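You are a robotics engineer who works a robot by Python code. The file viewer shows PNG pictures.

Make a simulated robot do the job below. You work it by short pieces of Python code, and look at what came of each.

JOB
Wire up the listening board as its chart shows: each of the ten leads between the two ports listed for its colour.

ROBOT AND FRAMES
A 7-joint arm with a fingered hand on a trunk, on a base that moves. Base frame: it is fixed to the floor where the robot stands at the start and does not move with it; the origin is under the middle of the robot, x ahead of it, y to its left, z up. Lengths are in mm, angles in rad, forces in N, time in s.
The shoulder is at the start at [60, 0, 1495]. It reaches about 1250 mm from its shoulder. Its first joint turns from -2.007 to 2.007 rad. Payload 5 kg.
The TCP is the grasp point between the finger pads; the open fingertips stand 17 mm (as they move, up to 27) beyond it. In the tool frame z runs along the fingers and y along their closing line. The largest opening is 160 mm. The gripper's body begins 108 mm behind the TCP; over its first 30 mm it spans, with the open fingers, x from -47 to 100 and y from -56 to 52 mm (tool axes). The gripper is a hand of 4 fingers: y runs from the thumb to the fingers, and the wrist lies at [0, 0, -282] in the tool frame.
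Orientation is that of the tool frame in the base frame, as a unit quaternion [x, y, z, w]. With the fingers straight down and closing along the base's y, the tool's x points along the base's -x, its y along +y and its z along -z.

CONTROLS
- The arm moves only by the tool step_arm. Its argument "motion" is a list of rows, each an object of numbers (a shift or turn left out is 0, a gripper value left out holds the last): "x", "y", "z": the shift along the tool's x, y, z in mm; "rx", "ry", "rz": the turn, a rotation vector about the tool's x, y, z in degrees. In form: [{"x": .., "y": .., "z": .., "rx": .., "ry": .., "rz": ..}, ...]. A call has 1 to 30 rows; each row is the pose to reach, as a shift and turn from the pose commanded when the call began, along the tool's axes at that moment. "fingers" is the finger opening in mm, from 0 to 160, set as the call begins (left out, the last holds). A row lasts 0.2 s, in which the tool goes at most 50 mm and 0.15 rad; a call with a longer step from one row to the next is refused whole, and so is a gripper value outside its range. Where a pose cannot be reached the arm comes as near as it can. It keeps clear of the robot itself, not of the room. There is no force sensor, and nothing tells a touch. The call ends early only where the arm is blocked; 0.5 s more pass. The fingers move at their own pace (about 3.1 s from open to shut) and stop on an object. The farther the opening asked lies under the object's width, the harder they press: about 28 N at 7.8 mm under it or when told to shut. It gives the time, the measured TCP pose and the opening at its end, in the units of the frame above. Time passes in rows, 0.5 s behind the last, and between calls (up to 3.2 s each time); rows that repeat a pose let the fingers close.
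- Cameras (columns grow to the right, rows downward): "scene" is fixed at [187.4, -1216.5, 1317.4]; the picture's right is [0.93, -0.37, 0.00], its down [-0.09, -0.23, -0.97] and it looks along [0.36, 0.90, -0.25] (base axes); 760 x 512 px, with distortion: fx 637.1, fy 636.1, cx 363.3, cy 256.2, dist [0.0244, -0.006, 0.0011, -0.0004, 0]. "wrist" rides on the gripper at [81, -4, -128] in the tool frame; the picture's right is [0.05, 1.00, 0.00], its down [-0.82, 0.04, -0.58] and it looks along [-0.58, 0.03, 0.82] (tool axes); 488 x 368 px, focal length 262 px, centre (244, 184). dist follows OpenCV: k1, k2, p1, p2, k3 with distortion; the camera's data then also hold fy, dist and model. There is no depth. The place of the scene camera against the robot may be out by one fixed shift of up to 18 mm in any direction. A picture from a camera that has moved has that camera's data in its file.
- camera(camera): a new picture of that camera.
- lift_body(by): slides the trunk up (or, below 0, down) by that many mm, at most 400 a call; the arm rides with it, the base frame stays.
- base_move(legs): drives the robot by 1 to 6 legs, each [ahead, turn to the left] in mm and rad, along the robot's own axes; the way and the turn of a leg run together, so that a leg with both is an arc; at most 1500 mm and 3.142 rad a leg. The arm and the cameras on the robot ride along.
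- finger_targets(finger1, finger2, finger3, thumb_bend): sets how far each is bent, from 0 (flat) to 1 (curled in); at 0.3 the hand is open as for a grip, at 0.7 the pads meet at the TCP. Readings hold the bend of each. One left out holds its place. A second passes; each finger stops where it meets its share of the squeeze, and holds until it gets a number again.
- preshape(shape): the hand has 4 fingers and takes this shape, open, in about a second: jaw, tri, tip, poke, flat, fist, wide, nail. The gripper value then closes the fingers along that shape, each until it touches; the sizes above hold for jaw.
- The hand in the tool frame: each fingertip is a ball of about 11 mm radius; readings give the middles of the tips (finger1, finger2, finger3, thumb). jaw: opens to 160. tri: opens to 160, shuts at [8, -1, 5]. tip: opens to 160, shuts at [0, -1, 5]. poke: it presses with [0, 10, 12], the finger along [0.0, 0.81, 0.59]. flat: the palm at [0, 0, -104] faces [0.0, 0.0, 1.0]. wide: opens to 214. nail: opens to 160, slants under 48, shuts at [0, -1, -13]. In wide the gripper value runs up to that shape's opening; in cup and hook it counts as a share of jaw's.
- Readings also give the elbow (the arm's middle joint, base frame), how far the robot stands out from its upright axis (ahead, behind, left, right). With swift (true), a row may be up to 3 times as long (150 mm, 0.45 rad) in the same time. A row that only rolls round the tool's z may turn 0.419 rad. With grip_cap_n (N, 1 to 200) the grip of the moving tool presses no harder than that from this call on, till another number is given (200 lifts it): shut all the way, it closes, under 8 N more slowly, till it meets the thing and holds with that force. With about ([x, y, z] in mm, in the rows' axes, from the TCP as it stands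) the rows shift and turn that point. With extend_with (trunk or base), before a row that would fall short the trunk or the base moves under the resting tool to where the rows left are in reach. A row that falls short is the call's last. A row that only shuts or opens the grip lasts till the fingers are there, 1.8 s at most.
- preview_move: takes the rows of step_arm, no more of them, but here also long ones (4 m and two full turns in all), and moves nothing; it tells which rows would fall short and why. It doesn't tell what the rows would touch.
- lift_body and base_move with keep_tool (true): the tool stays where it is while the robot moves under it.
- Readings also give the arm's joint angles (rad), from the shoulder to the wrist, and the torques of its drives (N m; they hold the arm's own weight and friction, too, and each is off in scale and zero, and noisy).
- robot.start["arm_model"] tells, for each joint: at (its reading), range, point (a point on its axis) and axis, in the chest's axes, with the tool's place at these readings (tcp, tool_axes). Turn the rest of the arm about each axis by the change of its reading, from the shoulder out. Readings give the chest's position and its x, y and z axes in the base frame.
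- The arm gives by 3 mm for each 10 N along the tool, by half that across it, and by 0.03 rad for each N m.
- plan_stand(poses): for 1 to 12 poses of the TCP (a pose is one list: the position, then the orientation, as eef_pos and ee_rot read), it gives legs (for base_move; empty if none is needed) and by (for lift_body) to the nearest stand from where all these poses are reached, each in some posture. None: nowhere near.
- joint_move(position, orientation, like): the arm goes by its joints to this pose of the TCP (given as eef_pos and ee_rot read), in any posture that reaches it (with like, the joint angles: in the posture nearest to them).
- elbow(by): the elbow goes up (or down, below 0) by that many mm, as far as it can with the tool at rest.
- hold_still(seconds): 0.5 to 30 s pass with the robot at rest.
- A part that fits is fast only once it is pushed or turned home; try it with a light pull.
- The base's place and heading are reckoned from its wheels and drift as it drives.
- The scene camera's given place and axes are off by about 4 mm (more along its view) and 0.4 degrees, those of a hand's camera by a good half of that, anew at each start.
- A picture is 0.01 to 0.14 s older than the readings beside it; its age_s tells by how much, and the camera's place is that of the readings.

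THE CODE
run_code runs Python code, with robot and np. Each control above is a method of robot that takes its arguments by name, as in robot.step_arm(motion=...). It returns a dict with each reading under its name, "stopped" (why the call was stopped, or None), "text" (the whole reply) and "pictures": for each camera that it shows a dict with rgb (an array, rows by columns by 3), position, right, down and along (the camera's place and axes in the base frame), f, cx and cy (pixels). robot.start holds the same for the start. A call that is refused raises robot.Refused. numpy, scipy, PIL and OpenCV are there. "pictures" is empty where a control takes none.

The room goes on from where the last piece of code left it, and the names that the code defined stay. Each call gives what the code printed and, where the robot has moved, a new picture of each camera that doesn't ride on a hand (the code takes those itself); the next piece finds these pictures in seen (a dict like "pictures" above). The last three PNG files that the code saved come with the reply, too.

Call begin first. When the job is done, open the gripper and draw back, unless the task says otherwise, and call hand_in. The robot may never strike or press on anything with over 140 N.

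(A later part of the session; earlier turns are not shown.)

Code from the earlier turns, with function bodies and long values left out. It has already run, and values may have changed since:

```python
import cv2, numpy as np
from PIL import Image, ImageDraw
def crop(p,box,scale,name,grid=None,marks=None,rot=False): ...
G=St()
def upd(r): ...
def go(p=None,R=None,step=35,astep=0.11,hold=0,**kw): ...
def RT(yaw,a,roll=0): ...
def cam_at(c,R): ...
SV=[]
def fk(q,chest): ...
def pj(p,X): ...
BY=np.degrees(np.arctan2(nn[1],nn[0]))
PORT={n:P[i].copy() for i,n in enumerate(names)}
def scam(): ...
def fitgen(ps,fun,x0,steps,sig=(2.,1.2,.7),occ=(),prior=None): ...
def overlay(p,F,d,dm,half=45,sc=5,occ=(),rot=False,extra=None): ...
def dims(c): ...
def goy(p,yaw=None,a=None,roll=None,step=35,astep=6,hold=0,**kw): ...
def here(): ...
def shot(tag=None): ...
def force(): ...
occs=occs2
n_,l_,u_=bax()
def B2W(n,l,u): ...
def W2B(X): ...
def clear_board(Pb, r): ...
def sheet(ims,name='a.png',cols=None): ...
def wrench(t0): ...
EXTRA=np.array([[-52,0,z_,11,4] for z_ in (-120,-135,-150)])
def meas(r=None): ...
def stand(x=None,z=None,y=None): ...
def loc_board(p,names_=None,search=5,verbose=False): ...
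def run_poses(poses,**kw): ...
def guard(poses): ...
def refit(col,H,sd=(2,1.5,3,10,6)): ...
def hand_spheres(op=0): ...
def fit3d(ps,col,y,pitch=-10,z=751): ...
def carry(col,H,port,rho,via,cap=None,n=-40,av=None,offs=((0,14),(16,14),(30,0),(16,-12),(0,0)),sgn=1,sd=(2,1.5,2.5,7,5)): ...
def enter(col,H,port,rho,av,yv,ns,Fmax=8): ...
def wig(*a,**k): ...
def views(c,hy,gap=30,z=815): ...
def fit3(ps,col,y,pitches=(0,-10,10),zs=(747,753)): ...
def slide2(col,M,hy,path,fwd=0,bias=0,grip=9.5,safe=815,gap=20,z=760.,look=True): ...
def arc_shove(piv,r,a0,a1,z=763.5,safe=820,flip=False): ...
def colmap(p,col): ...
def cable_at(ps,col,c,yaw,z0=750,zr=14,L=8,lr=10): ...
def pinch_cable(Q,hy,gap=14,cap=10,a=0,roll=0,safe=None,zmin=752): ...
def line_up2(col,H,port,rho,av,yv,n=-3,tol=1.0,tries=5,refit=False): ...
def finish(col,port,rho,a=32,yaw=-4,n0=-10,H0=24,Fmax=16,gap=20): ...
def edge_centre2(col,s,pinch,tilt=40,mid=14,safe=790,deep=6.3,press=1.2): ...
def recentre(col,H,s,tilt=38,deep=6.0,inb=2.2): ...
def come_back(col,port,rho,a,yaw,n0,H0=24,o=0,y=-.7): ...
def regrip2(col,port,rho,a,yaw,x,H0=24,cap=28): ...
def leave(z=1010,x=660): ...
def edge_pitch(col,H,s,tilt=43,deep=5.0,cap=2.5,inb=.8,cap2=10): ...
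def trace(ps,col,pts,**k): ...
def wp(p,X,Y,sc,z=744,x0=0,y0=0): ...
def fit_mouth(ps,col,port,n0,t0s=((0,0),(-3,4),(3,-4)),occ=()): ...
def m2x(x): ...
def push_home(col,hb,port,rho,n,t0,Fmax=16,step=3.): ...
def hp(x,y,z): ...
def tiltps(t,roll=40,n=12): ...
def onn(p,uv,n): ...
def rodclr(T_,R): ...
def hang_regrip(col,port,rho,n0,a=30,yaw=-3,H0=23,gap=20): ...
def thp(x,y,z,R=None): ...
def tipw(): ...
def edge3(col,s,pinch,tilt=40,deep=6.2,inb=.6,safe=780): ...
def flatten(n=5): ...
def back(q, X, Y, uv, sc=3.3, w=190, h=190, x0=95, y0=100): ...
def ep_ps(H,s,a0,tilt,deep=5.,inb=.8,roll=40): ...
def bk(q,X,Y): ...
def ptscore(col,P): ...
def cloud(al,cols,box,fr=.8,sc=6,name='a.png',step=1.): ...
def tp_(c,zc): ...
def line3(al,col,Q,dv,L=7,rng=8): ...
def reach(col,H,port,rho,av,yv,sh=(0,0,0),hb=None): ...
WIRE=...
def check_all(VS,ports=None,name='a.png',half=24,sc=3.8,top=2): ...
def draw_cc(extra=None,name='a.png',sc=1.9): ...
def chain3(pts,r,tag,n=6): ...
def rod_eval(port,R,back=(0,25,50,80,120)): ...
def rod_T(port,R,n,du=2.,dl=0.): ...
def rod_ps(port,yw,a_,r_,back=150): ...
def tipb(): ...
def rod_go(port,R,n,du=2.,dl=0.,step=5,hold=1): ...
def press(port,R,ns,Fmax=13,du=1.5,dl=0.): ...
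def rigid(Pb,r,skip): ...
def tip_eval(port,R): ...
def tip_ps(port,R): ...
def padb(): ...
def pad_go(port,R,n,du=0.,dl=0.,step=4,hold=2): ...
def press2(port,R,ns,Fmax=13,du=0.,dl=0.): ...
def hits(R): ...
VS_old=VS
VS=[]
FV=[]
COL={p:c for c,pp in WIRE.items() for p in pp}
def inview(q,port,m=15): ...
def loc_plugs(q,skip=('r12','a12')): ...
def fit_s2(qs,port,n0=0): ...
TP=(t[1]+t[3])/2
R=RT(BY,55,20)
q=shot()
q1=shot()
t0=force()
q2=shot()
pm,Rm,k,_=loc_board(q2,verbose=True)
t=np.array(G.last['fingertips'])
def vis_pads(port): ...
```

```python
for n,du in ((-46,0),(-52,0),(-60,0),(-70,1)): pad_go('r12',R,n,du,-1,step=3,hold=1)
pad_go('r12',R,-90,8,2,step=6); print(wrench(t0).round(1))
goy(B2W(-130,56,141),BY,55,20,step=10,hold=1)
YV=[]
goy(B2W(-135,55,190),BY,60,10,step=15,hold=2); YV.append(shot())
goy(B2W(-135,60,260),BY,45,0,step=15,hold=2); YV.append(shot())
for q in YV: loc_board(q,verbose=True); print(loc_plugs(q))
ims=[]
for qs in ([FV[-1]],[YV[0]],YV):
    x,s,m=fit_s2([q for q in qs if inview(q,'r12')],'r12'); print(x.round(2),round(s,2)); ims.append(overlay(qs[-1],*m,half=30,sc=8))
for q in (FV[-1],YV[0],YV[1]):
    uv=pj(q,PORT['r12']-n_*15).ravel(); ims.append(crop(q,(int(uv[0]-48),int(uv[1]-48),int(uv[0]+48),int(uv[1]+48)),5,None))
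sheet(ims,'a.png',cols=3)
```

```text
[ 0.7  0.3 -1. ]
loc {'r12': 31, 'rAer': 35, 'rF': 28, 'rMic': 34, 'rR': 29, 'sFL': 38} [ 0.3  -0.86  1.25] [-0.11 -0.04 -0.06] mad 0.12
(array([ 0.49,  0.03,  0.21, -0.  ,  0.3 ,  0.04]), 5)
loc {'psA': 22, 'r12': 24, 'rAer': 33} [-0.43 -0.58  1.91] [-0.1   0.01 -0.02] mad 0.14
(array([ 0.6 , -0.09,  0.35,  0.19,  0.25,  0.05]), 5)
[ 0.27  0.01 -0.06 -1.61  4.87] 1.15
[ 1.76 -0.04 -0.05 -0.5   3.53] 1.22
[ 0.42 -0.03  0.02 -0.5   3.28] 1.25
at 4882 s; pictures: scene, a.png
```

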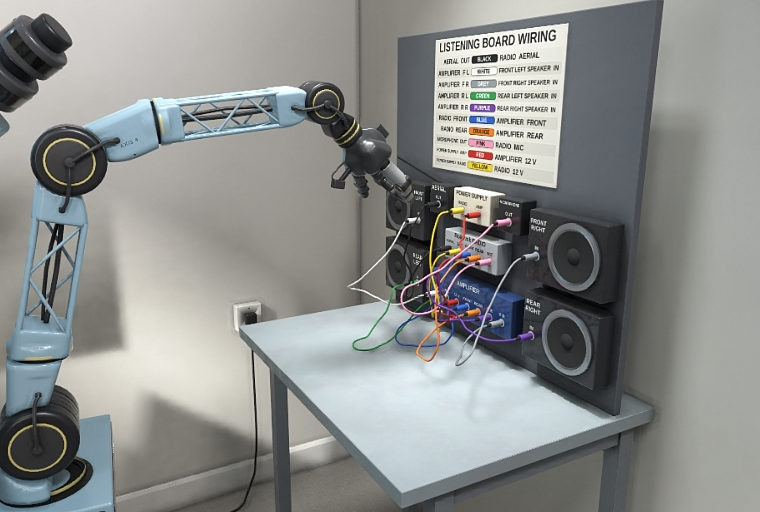

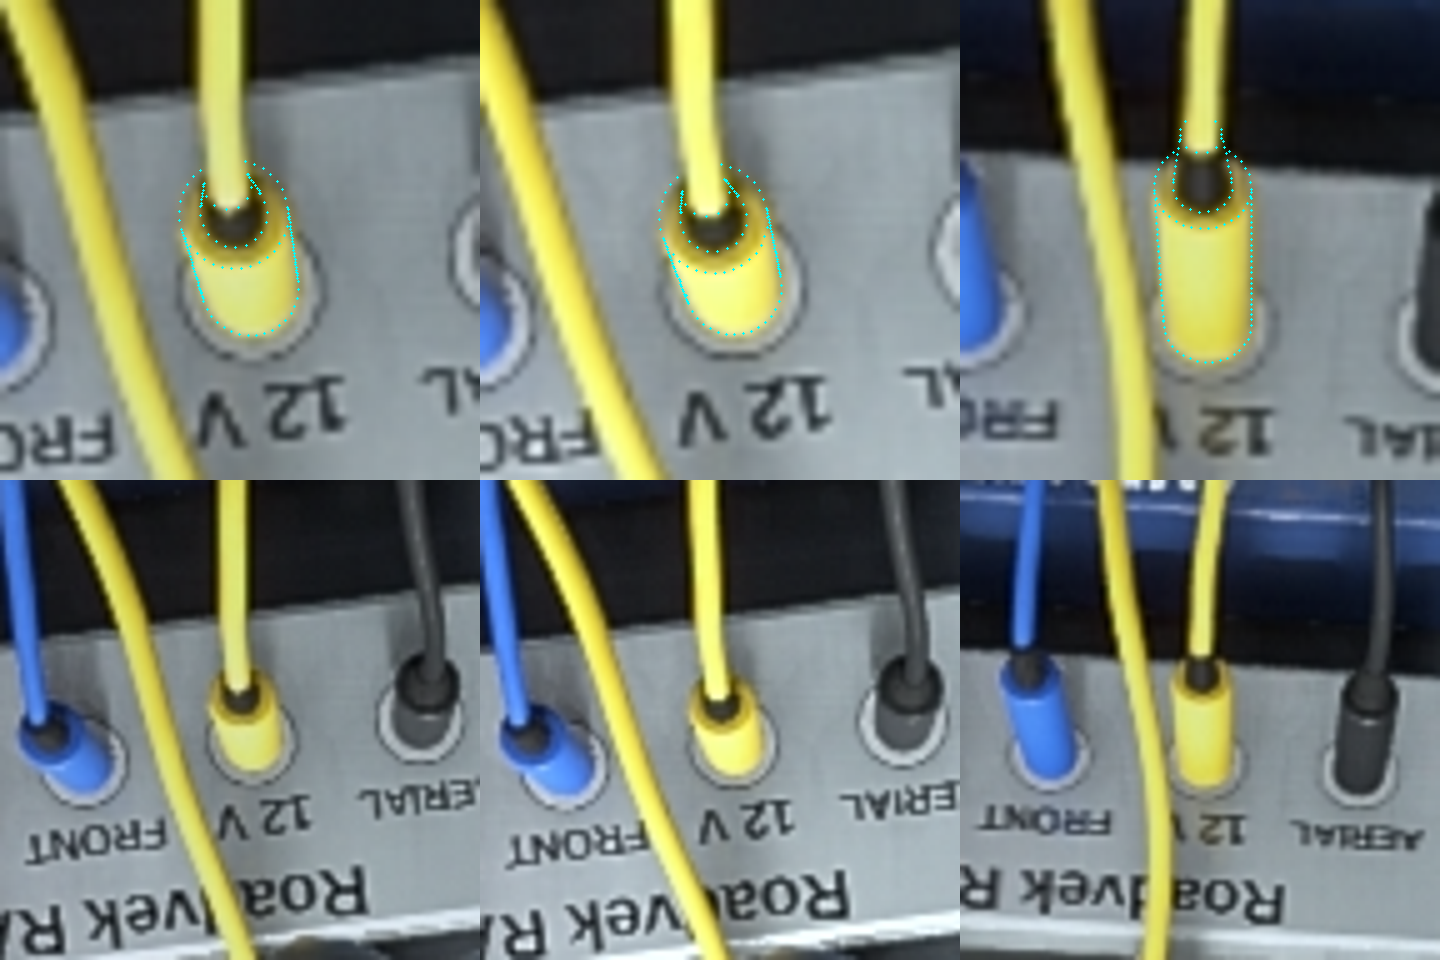

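```python
for port in ('r12','a12'):
  for a in (40,45,50,55,60):
    row=[]
    for roll in (-20,-10,0,10,20,30):
        R=RT(BY,a,roll); out=[]
        for op in (-3,1.5):
            S=np.vstack([hand_spheres(op),EXTRA]); T_=PORT[port]-n_*37.5-R.apply([0,-1.5,4.7]); Pb=W2B(T_+R.apply(S[:,:3]))
            out.append(round(float(min(rigid(Pb,S[:,3],port).min(),clear_board(Pb,S[:,3]).min(),(Pb[:,2]+103-S[:,3]).min())),1))
        row.append(tuple(out))
    print(port,a,row)
```

```text
r12 40 [(-6.3, -6.9), (-5.0, -7.3), (-1.8, -4.6), (-0.2, -4.1), (-3.0, -5.5), (-10.1, -10.1)]
r12 45 [(-5.0, -6.1), (-4.6, -6.9), (-1.9, -4.6), (0.0, -3.8), (-2.6, -4.7), (-10.1, -10.1)]
r12 50 [(-3.9, -5.4), (-4.2, -6.5), (-1.9, -4.7), (0.2, -3.4), (-1.8, -4.0), (-10.1, -10.1)]
r12 55 [(-3.2, -4.6), (-3.7, -6.1), (-2.0, -4.7), (0.5, -3.1), (-0.2, -3.2), (-10.1, -10.1)]
r12 60 [(-2.4, -3.8), (-3.3, -5.7), (-2.0, -4.8), (0.8, -2.8), (0.5, -2.5), (-10.0, -10.0)]
a12 40 [(-6.3, -6.4), (-3.1, -5.5), (0.6, -2.2), (2.9, -0.9), (0.1, -2.9), (-2.7, -4.3)]
a12 45 [(-5.1, -5.1), (-2.7, -5.1), (0.5, -2.3), (3.1, -0.6), (0.9, -2.1), (-1.2, -2.7)]
a12 50 [(-4.0, -4.0), (-2.2, -4.6), (0.5, -2.3), (3.4, -0.3), (1.8, -1.2), (0.2, -1.1)]
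a12 55 [(-2.8, -2.9), (-1.7, -4.1), (0.4, -2.3), (3.7, -0.0), (2.8, -0.3), (1.7, 0.4)]
a12 60 [(-1.8, -2.1), (-1.2, -3.6), (0.4, -2.3), (4.0, 0.3), (3.5, 0.5), (3.2, 1.9)]
at 4882 s; pictures: none, as the robot has not moved
```

```python
R=RT(BY,58,15)
goy(B2W(-135,55,190),BY,58,15,step=15)
goy(B2W(-130,56,146),BY,58,15,step=12,hold=2); q=shot(); pm,Rm,k,_=loc_board(q,verbose=True); G.off=pm-G.p
print(pad_go('r12',R,-90,14,6,step=8))
print(pad_go('r12',R,-62,10,1,step=6))
go(fingers=10,grip_cap_n=200,hold=4); print(G.last['finger_gap'],G.last['fingertips'],G.last['bend'])
q1=shot(); pm,Rm,k,_=loc_board(q1,verbose=True); t=np.array(G.last['fingertips']); print(W2B(pm+Rm.apply((t[1]+t[3])/2))-W2B(PORT['r12']))
Image.fromarray(q1['rgb']).resize((976,736),Image.BICUBIC).save('a.png')
```

```text
loc {'a12': 18, 'aF': 13, 'aFL': 39, 'aR': 25, 'aRL': 33, 'aer': 8, 'psA': 24, 'psR': 19, 'rAer': 24, 'rMic': 18, 'rR': 12, 'sFL': 38} [-0.84 -0.64 -0.21] [-0.02 -0.02  0.06] mad 0.1
[-89.73   7.64  15.71]
[-61.86   1.37  10.11]
8.9 [[30.0, 124.5, -15.5], [0.5, 14.4, 7.0], [-29.2, 124.5, -15.6], [0.5, -17.5, 4.5]] [0.01, 0.68, 0.01, 0.68]
loc {'aF': 17, 'aFR': 35, 'aR': 30, 'aRR': 36, 'psA': 28, 'psR': 24, 'r12': 17, 'rAer': 19, 'sFL': 39} [0.13 0.3  0.54] [ 0.01 -0.07  0.07] mad 0.08
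[-61.33   0.13   8.98]
at 4889 s; pictures: scene, a.png
```

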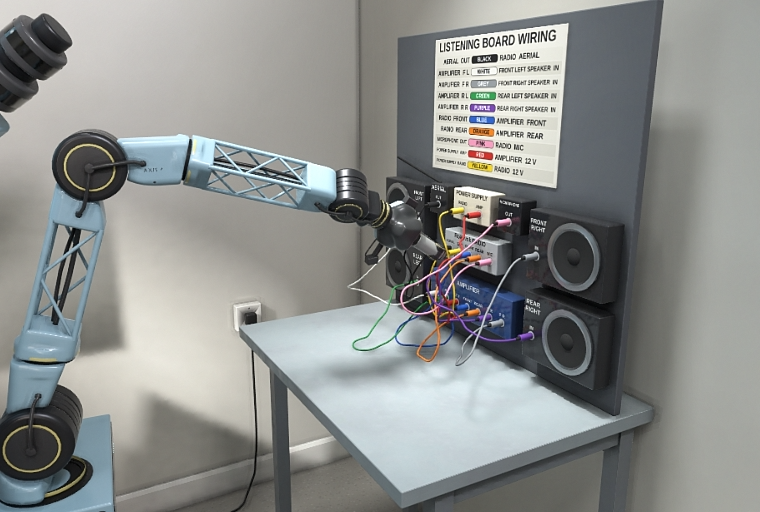

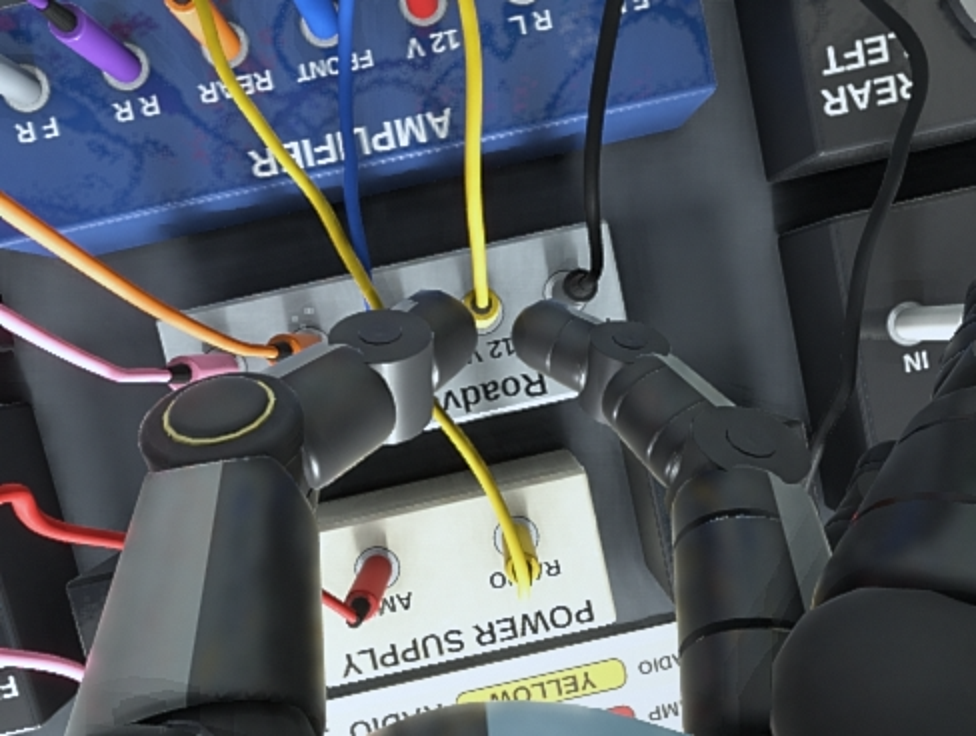

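```python
TP=np.array([0.5,-0.3,5.7]); t0=force()
def vis_tp(port):
    q=shot(); pm,Rm,k,_=loc_board(q); return (W2B(pm+Rm.apply(TP))-W2B(PORT[port])).round(1)
for n,du in ((-52,4),(-45,0),(-40,-2.2)):
    pad_go('r12',R,n,du,.3,step=4,hold=2); v=vis_tp('r12'); F=wrench(t0); print(n,du,v,F.round(1),G.last['fingertips'][1],G.last['fingertips'][3])
    if np.abs(F).max()>6: break
q=SV[-1]; sheet([Image.fromarray(q['rgb']).resize((976,736),Image.BICUBIC),crop(q,(185,110,305,210),7,None)],'a.png',cols=2)
```

```text
-52 4 [-51.1   1.3   4.7] [-1.7 -0.1  0.3] [0.5, 14.4, 7.0] [0.5, -17.5, 4.5]
-45 0 [-44.5   1.8   0.6] [-0.5  0.7  0.7] [0.5, 14.4, 7.0] [0.5, -17.5, 4.5]
-40 -2.2 [-39.6   1.9  -1.3] [-3.  -0.8  0.6] [0.5, 14.4, 7.0] [0.2, -17.9, 4.5]
at 4892 s; pictures: scene, a.png
```

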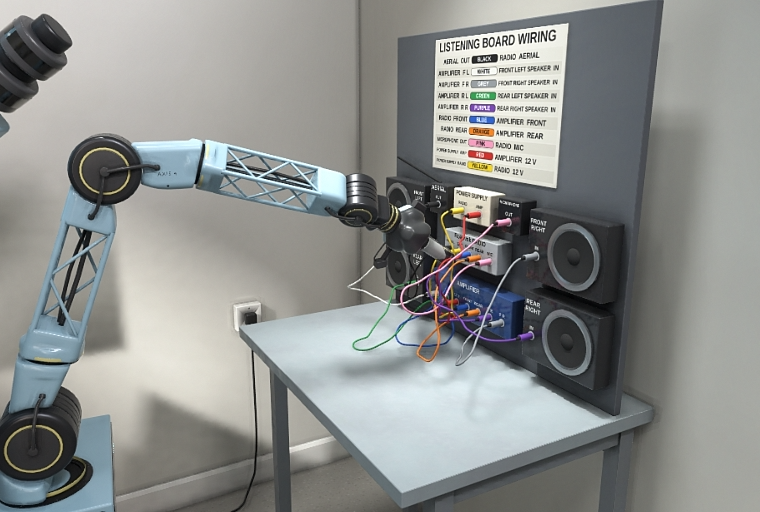

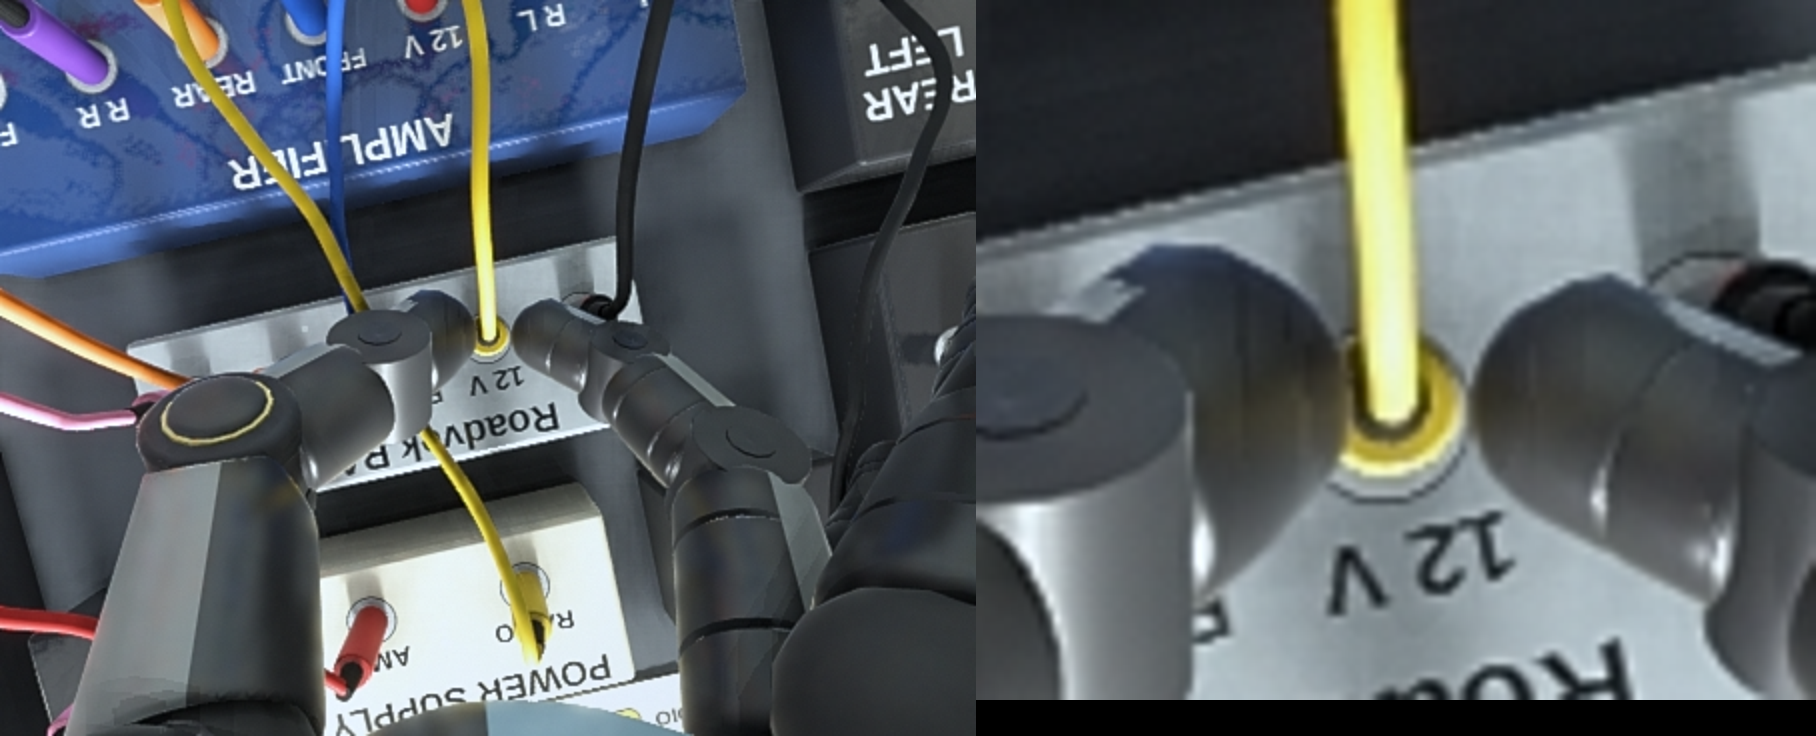

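```python
def tilt_now(port,q=None,n0=-.3,box=(205,130,285,200)):
    q=SV[-1] if q is None else q; dm=dims(COL[port])
    def fun(x):
        d=n_+l_*np.radians(x[0])+u_*np.radians(x[1]); d/=np.linalg.norm(d); return PORT[port]+n_*n0,d,dict(dm,Lp=2,rp=.5)
    best=None
    for x0 in ([0,0],[0,3]):
        x,s=fitgen([q],fun,x0,[1,1],sig=(1.2,.7),occ=occs(q))
        if best is None or s>best[1]: best=(x,s)
    x,s=best; return x.round(1),round(s,2),overlay(q,*fun(x),half=28,sc=8,occ=occs(q))
ims=[]
x,s,im=tilt_now('r12'); print('tilt',x,s); ims.append(im)
G.off=G.off+l_*1.5+u_*.8+n_*.4
pad_go('r12',R,-37.5,-2.0,.3,step=3,hold=2); print(vis_tp('r12'),wrench(t0).round(1),G.last['fingertips'][1],G.last['fingertips'][3])
x,s,im=tilt_now('r12'); print('tilt',x,s); ims.append(im)
go(hold=3); t0=force(); go(fingers=0,grip_cap_n=20,hold=5); flatten(); print(G.last['finger_gap'],vis_tp('r12'),wrench(t0).round(1),G.last['fingertips'][1],G.last['fingertips'][3])
x,s,im=tilt_now('r12'); print('tilt',x,s); ims.append(im)
sheet(ims,'a.png',cols=3)
```

```text
tilt [0.2 4.3] 1.03
[-37.9   0.3  -2.5] [-2.2 -1.2  1.4] [0.5, 14.4, 7.0] [0.6, -17.5, 3.4]
tilt [-1.2  3.7] 1.06
128.7 [-38.    0.1  -2.2] [-0.9  0.3  0.1] [0.1, 11.7, 6.4] [-0.2, -13.2, 4.4]
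tilt [-0.9 -1.4] 0.75
at 4900 s; pictures: scene, a.png
```

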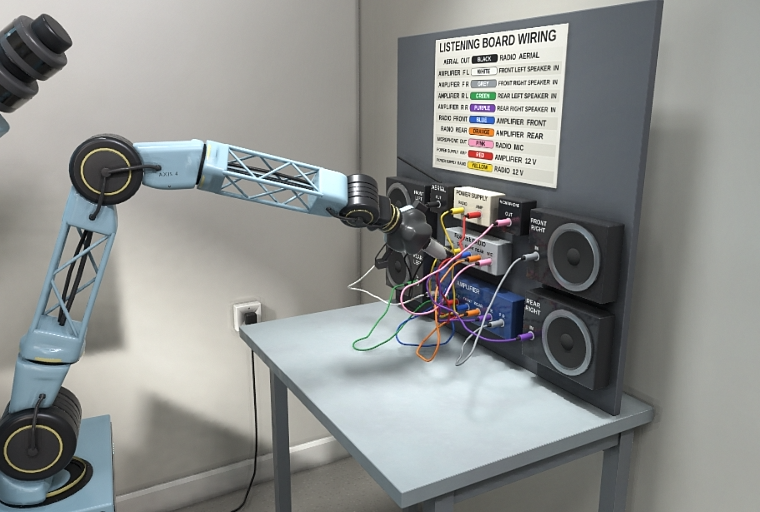

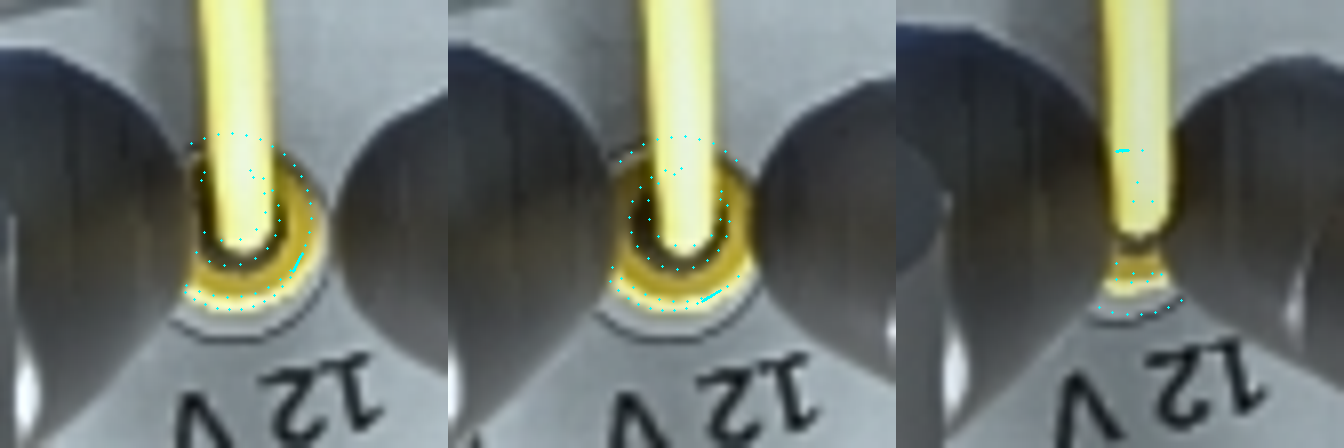

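```python
def favg(k=4):
    T=[]
    for i in range(k): go(hold=1); T.append(force())
    return np.mean(T,0)
def wr2(t1,t0):
    q=G.last['joint angles']; pc,Rc,ps,ax=fk(q,np.array(G.last['chest position'])); J=np.vstack([np.cross(ax,pc-ps).T/1000,ax.T])
    W=np.diag(1/np.array([1,1.2,1,.6,.25,.25,.12])); A=W@J.T[:,:3]
    return np.array([n_,l_,u_])@np.linalg.lstsq(A,W@(t1-t0),rcond=None)[0]
t0=favg(); P0=G.p.copy(); print('start',vis_tp('r12'))
for d in (-.8,-1.6,-2.4):
    go(P0+n_*d,hold=2); F=wr2(favg(),t0); v=vis_tp('r12'); print(d,v,F.round(1),G.last['fingertips'][1],G.last['fingertips'][3])
    if F[0]<-3.5: break
go(P0,hold=2); print('back',vis_tp('r12'),wr2(favg(),t0).round(1))
```

```text
start [-38.    0.1  -2.2]
-0.8 [-38.    0.3  -2.2] [-0.7  0.1 -0.4] [0.1, 11.7, 6.4] [-0.2, -13.2, 4.4]
-1.6 [-38.4   0.2  -2.2] [-3.3  0.2 -1. ] [0.1, 11.7, 6.4] [-0.2, -13.2, 4.4]
-2.4 [-38.6   0.1  -2.2] [-5.3  0.  -0.4] [0.1, 11.7, 6.4] [-0.2, -13.2, 4.4]
back [-38.4  -0.6  -1.7] [-0.8  0.1 -0.2]
at 4913 s; pictures: scene
```

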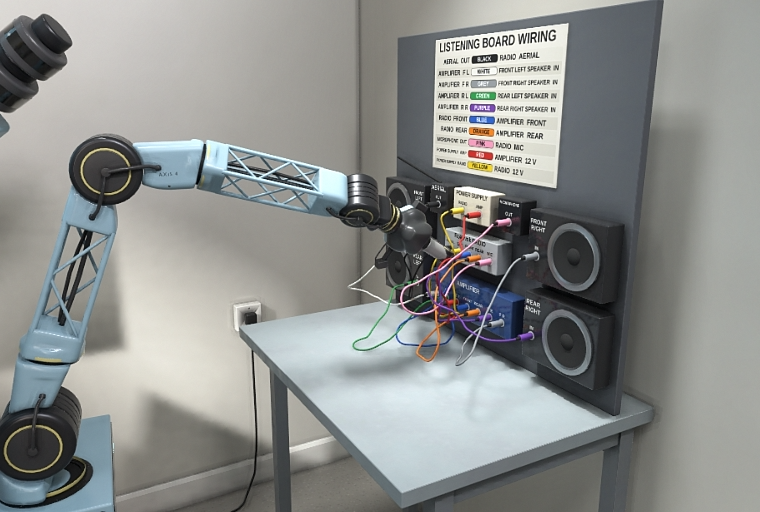

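```python
ims=[]
def step_(dn,dl,du,r=0,port='r12'):
    c=P0+n_*dn+l_*dl+u_*du
    ps=[(c+r*(np.cos(t)*u_+np.sin(t)*l_),G.R) for t in np.arange(6)*np.pi/3] if r else []
    run_poses(ps+[(c,G.R)]*2); F=wr2(favg(3),t0); v=vis_tp(port); print((dn,dl,du,r),v,F.round(1),G.last['fingertips'][1],G.last['fingertips'][3])
    ims.append(crop(SV[-1],(215,135,275,195),6,None)); return v,F
for a_ in ((1.5,0,1.3,0),(3,0,2.6,0),(4.5,0,2.8,1.),(6,0,2.8,0)):
    v,F=step_(*a_)
    if F[0]>15 or np.abs(F[1:]).max()>8: break
sheet(ims,'a.png',cols=4)
```

```text
(1.5, 0, 1.3, 0) [-38.   -0.3  -0.8] [ 1.6 -0.9 -0.1] [0.1, 11.7, 6.4] [-0.2, -13.2, 4.4]
(3, 0, 2.6, 0) [-37.7  -0.    0.3] [ 4.8 -0.1  1.4] [0.1, 11.7, 6.4] [-0.2, -13.2, 4.4]
(4.5, 0, 2.8, 1.0) [-37.2   0.1   0.7] [ 9.5 -0.3  1.4] [0.1, 11.7, 6.4] [-0.2, -13.2, 4.4]
(6, 0, 2.8, 0) [-36.9  -0.2   1.2] [14.7 -0.6  2.3] [-0.4, 11.2, 6.3] [-0.2, -13.2, 4.4]
at 4922 s; pictures: scene, a.png
```

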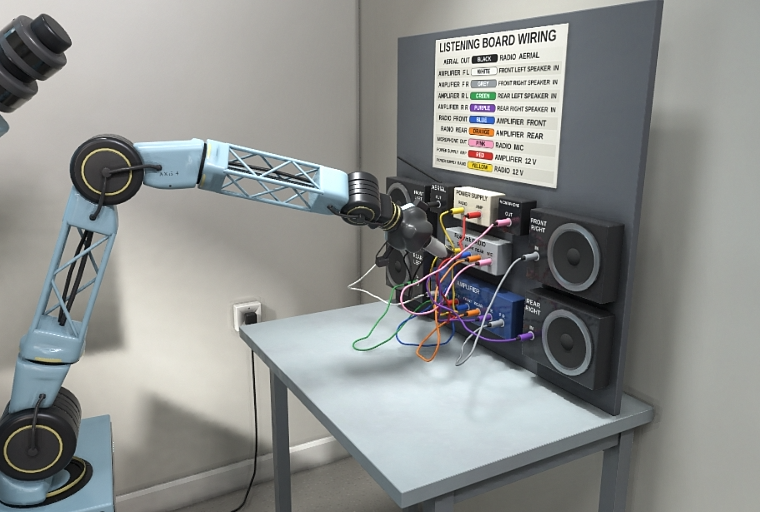

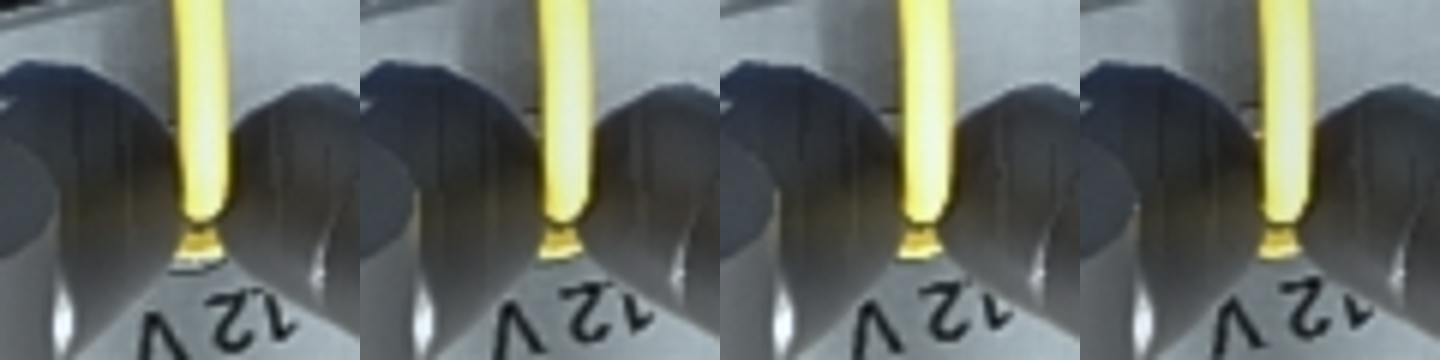

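```python
ims=[]
step_(2.5,0,2.8,0)
go(fingers=11,grip_cap_n=200,hold=4); print(G.last['finger_gap'],G.last['fingertips'],vis_tp('r12'))
ims=[]
x,s,im=tilt_now('r12'); print('tilt',x,s); ims.append(im)
go(G.p-n_*8+u_*3,step=3,hold=2); print(vis_tp('r12'))
x,s,im=tilt_now('r12'); print('tilt',x,s); ims.append(im)
go(G.p-n_*10+u_*8,step=4,hold=2); print(vis_tp('r12'))
x,s,im=tilt_now('r12'); print('tilt',x,s); ims.append(im)
sheet(ims,'a.png',cols=3); Image.fromarray(SV[-1]['rgb']).resize((976,736),Image.BICUBIC).save('b.png')
```

```text
(2.5, 0, 2.8, 0) [-37.3  -0.1   1.2] [7.5 0.3 1.8] [-0.4, 11.2, 6.3] [-0.2, -13.2, 4.4]
12.6 [[30.0, 124.8, -15.5], [-0.3, 16.2, 5.5], [-29.7, 123.9, -14.5], [-0.3, -18.8, 3.6]] [-35.9   1.3   1.9]
tilt [1. 2.] 0.89
[-43.5   0.6   4.8]
tilt [0.8 0.7] 0.98
[-53.   -0.4  12.5]
tilt [-1.4 -1. ] 1.18
at 4929 s; pictures: scene, a.png, b.png
```

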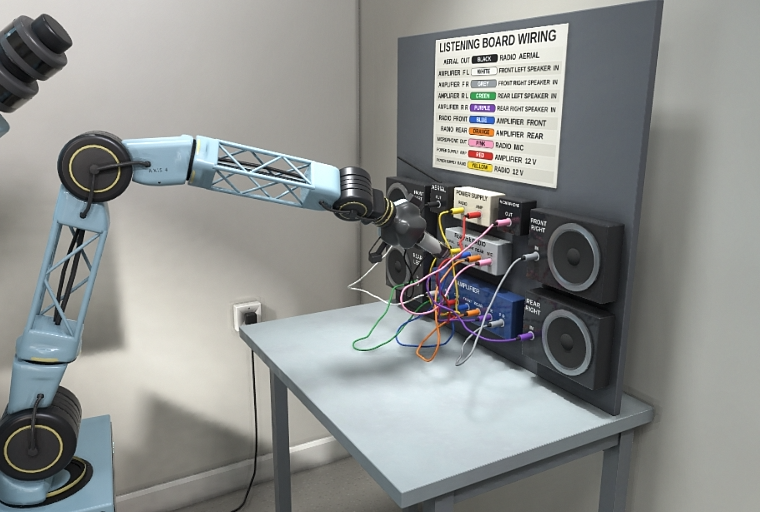

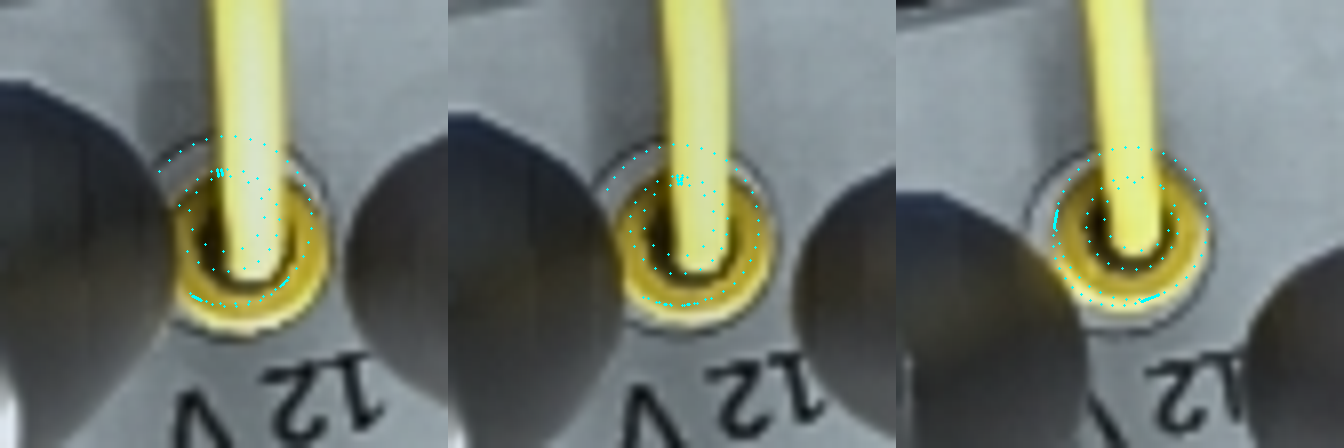

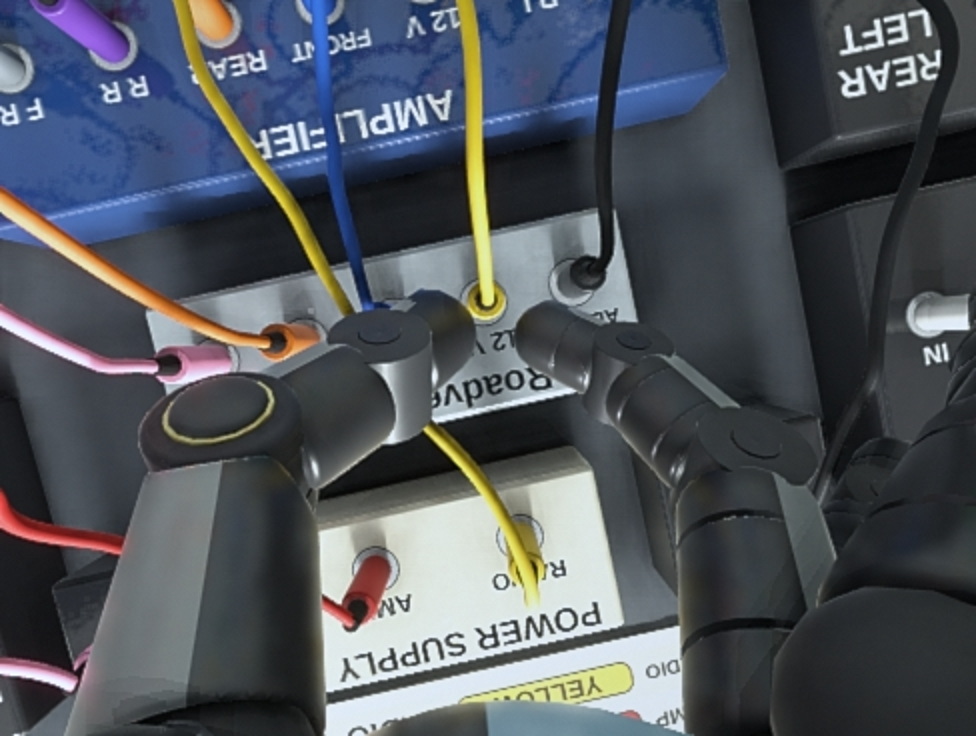

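```python
R=G.R
pad_go('r12',R,-70,14,2,step=5,hold=1); pad_go('r12',R,-95,16,8,step=7,hold=1); print(wrench(t0).round(1))
goy(B2W(-135,56,146),BY,58,15,step=10,hold=2); ZV=[shot()]
goy(B2W(-135,55,190),BY,60,10,step=15,hold=2); ZV.append(shot())
goy(B2W(-135,60,260),BY,45,0,step=15,hold=2); ZV.append(shot())
for q in ZV: loc_board(q,verbose=True); print(loc_plugs(q))
for port in ('rAer','r12','rF','rR','rMic'):
    x,s,m=fit_s2([q for q in ZV if inview(q,port)],port); print(port,x.round(2),round(s,2))
sheet([Image.fromarray(q['rgb']).resize((976,736),Image.BICUBIC) for q in (ZV[0],ZV[2])],'a.png',cols=2)
```

```text
[ 4.3  1.2 -3. ]
loc {'a12': 26, 'aF': 13, 'aFL': 39, 'aRL': 34, 'aer': 20, 'psA': 21, 'psR': 14, 'rAer': 35, 'rMic': 16, 'rR': 9, 'sFL': 38} [ 0.34 -0.07  0.83] [ 0.03 -0.02  0.04] mad 0.09
(array([ 0.58, -0.05,  0.36,  0.63,  0.29, -0.24]), 5)
loc {'psR': 9, 'r12': 29, 'rAer': 32, 'rF': 16, 'rMic': 34, 'rR': 28, 'sFL': 39} [-0.96 -0.85  0.05] [-0.01  0.   -0.07] mad 0.13
(array([ 0.59,  0.21,  0.2 , -0.07,  0.18, -0.05]), 5)
loc {'psA': 8} [-0.21 -0.61 -0.39] [ 0.    0.01 -0.02] mad 0.06
(array([ 1.21, -0.02, -0.03, -0.28,  0.26, -0.25]), 5)
rAer [ 0.58  0.02 -0.05 -1.01  0.53] 1.41
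r12 [ 0.44 -0.09  0.14 -0.71 -0.98] 1.23
rF [ 0.67 -0.09  0.11  1.26  1.9 ] 1.11
rR [ 1.12 -0.05  0.1   0.04  1.13] 1.14
rMic [ 0.61 -0.02  0.17  0.59  1.02] 1.15
at 4936 s; pictures: scene, a.png
```

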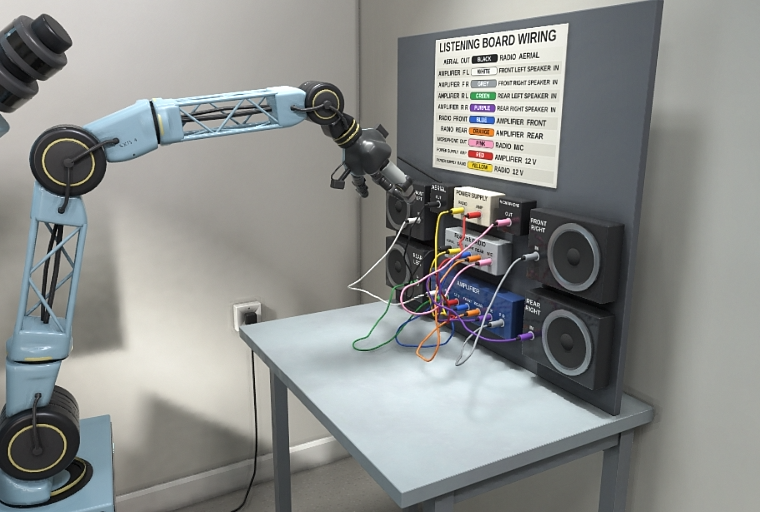

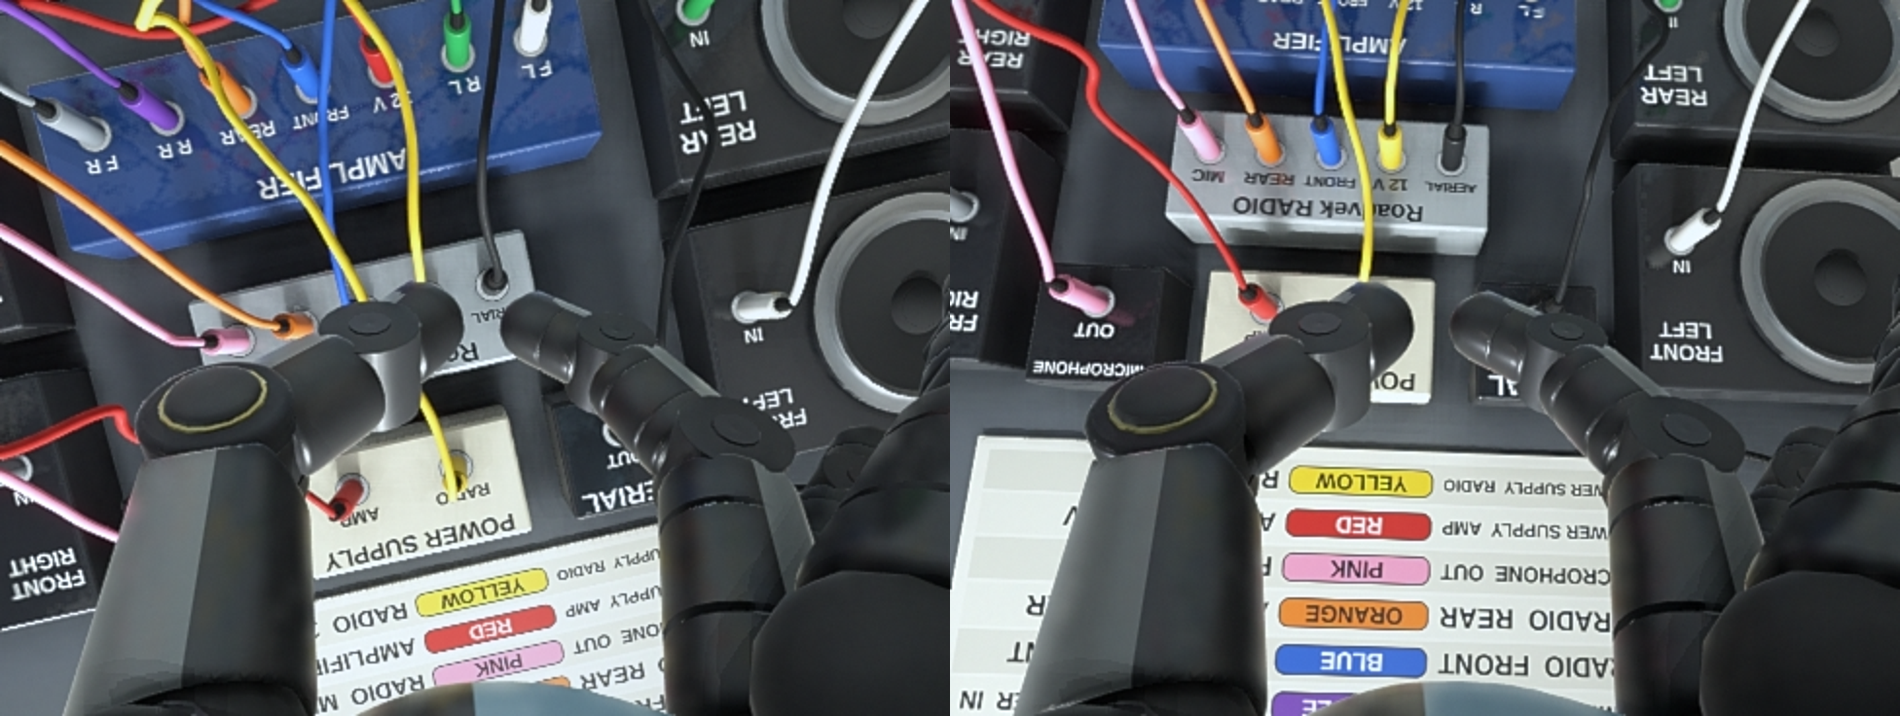

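```python
idx=[i for i in range(1039,len(SV)) if 'meas0' in SV[i] and inview(SV[i],'a12',m=12)]
print(idx,[W2B(np.array(SV[i]['position'])).round().ravel().tolist() for i in idx])
sel=[SV[i] for i in idx[:8]]
for port in ('aFL','aRL','a12','aF','aR','aRR'):
    qs=[q for q in sel+VS[1:4] if inview(q,port,m=12)]; x,s,m=fit_s2(qs,port); print(port,len(qs),x.round(2),round(s,2))
ims=[]
for q in [SV[1022],SV[1023]]+sel[2:5]+[VS_old[2],VS_old[3],VS[2],VS[3]]:
    uv=pj(q,PORT['a12']-n_*10).ravel(); ims.append(crop(q,(int(uv[0]-36),int(uv[1]-24),int(uv[0]+36),int(uv[1]+24)),8,None))
sheet(ims,'a.png',cols=3)
```

```text
[1041, 1043, 1044, 1045, 1054, 1074] [[-286.0, 51.0, 148.0], [-281.0, 49.0, 145.0], [-244.0, 30.0, 138.0], [-222.0, 30.0, 128.0], [-281.0, 49.0, 141.0], [-285.0, 52.0, 143.0]]
aFL 5 [0.06 0.23 0.23 0.18 0.88] 1.39
aRL 7 [ 0.74  0.01 -0.03 -0.03  1.5 ] 1.16
a12 9 [-0.2  -0.23 -0.13  2.75 -0.62] 1.22
aF 9 [-0.59 -0.03 -0.1  -0.32  0.6 ] 1.06
aR 9 [-0.54  0.03  0.12 -0.11  1.42] 1.18
aRR 9 [0.09 0.01 0.19 0.39 0.82] 1.09
at 4936 s; pictures: a.png
```

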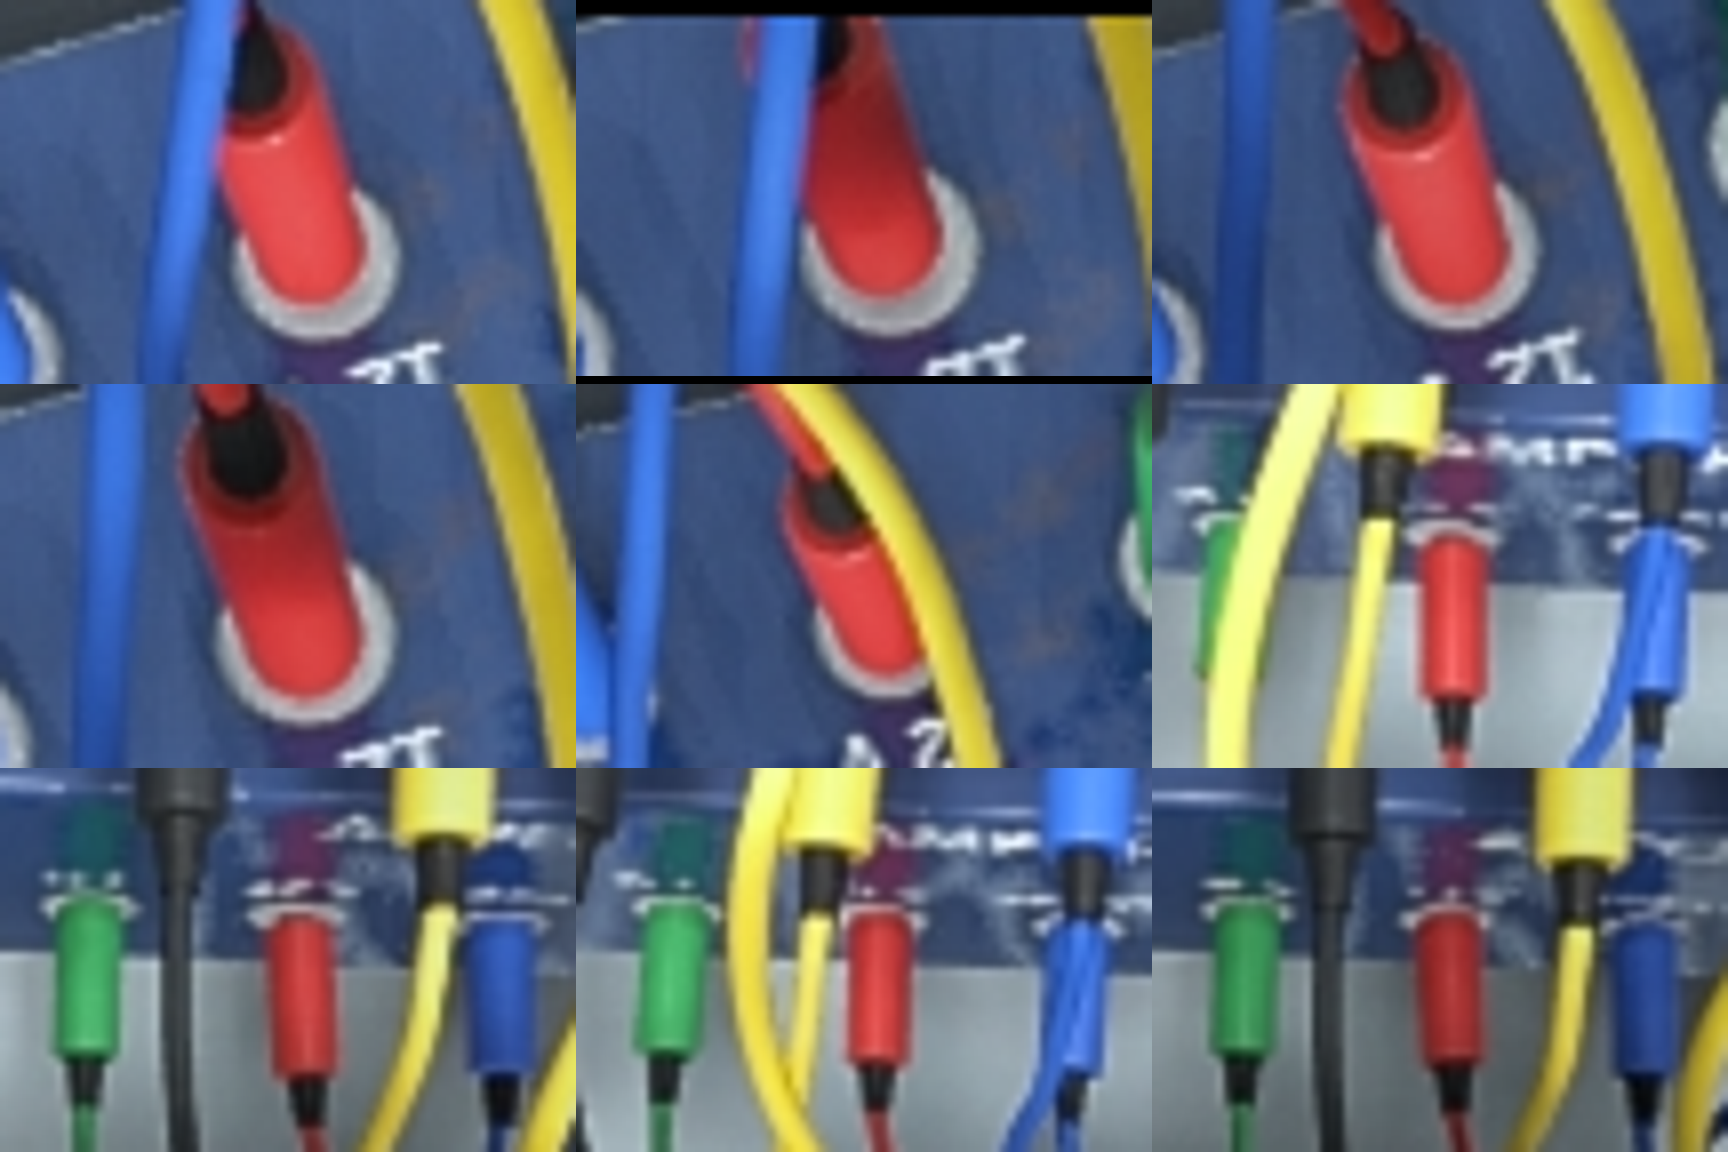

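```python
G.margin=1
r=goy(B2W(-230,60,270),BY,30,0,step=20); r=goy([620,30,1060],BY,15,0,step=25); print(here(),r.get('stopped'))
stand(z=1000); stand(z=1000); print(G.last['chest position'])
r=goy([660,-60,1130],-90,15,0,step=25); print(here(), r.get('stopped'))
upd(robot.preshape(shape='wide')); print(G.last['fingertips'])
r=goy([680,-60,1130],-173.5,-25,0,step=20); print(here(), r.get('stopped'), G.last['fingertips'])
```

```text
[ 620.1   30.  1059.8] None
trunk kept to [-0.1 -0.  -0.5] [-0.15 -0.08 -0.  ] [-47.4, 2.1, 0.006] 999.7 None
[-46.0, -0.1, 999.7]
[ 660.1   -59.9  1129.65] None
[[30.7, 118.8, -12.0], [0.3, 111.0, -7.4], [-30.2, 115.2, -6.8], [0.1, -113.3, -9.6]]
[ 680.45  -60.65 1129.1 ] None [[30.0, 117.8, -11.0], [-0.3, 118.1, -10.5], [-30.3, 118.2, -12.1], [0.0, -119.5, -16.3]]
at 4952 s; pictures: scene
```

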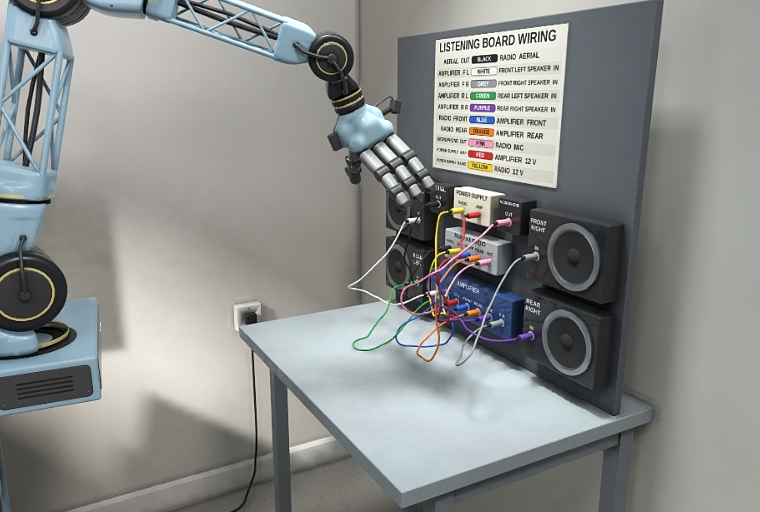

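```python
VS2=[]; R=RT(-173.5,-50)
for l in (-190,-90,0,90,190):
    r=goy(cam_at(B2W(-135,l,400),R),-173.5,-50,0,step=20,hold=2); VS2.append(shot())
r=goy(here()-n_*110+[0,0,30],-173.5,-40,0,step=20)
for q in VS2: loc_board(q); loc_plugs(q,skip=('a12',))
ims=[]
for col,pp in WIRE.items():
    for port in pp:
        qs=[q for q in VS2 if inview(q,port)]; x,s,m=fit_s2(qs,port); print(col,port,len(qs),x[[0,3,4]].round(1),round(s,2))
sheet([Image.fromarray(q['rgb']).resize((976,736),Image.BICUBIC) for q in (VS2[1],VS2[3])],'a.png',cols=2)
sc_=scam(); Image.fromarray(sc_['rgb']).crop((425,15,580,195)).resize((930,1080),Image.BICUBIC).save('b.png')
```

```text
black aer 3 [0.1 0.1 0.3] 0.95
black rAer 4 [ 0.4 -0.1 -0.9] 1.22
white aFL 4 [ 0.2 -0.3  1.8] 1.32
white sFL 2 [ 0.5 -0.5  1.3] 1.55
grey aFR 5 [ 0.2 -0.3 -0.5] 1.06
grey sFR 2 [1.7 0.9 4.3] 1.31
green aRL 5 [ 0.   0.3 -0.5] 1.19
green sRL 4 [-0.7  0.8 -2.3] 1.04
purple aRR 5 [-0.3 -0.5 -1.7] 1.18
purple sRR 4 [ 0.  -0.   0.1] 1.18
blue rF 5 [-0.3  1.5 -0.3] 1.1
blue aF 5 [-0.4 -0.1 -0.8] 1.19
orange rR 5 [-0.1 -0.1 -0.1] 1.2
orange aR 5 [-0.4 -0.3  0.6] 1.17
pink mic 3 [ 0.2  0.6 -0.1] 1.38
pink rMic 4 [-0.2  0.3  0.3] 1.27
red psA 3 [ 0.2  0.9 -0.2] 1.36
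red a12 5 [ 0.   2.4 -1.8] 1.17
yellow psR 4 [0.1 0.  0.5] 1.28
yellow r12 4 [-0.2 -0.6 -1.7] 1.36
at 4965 s; pictures: scene, a.png, b.png
```

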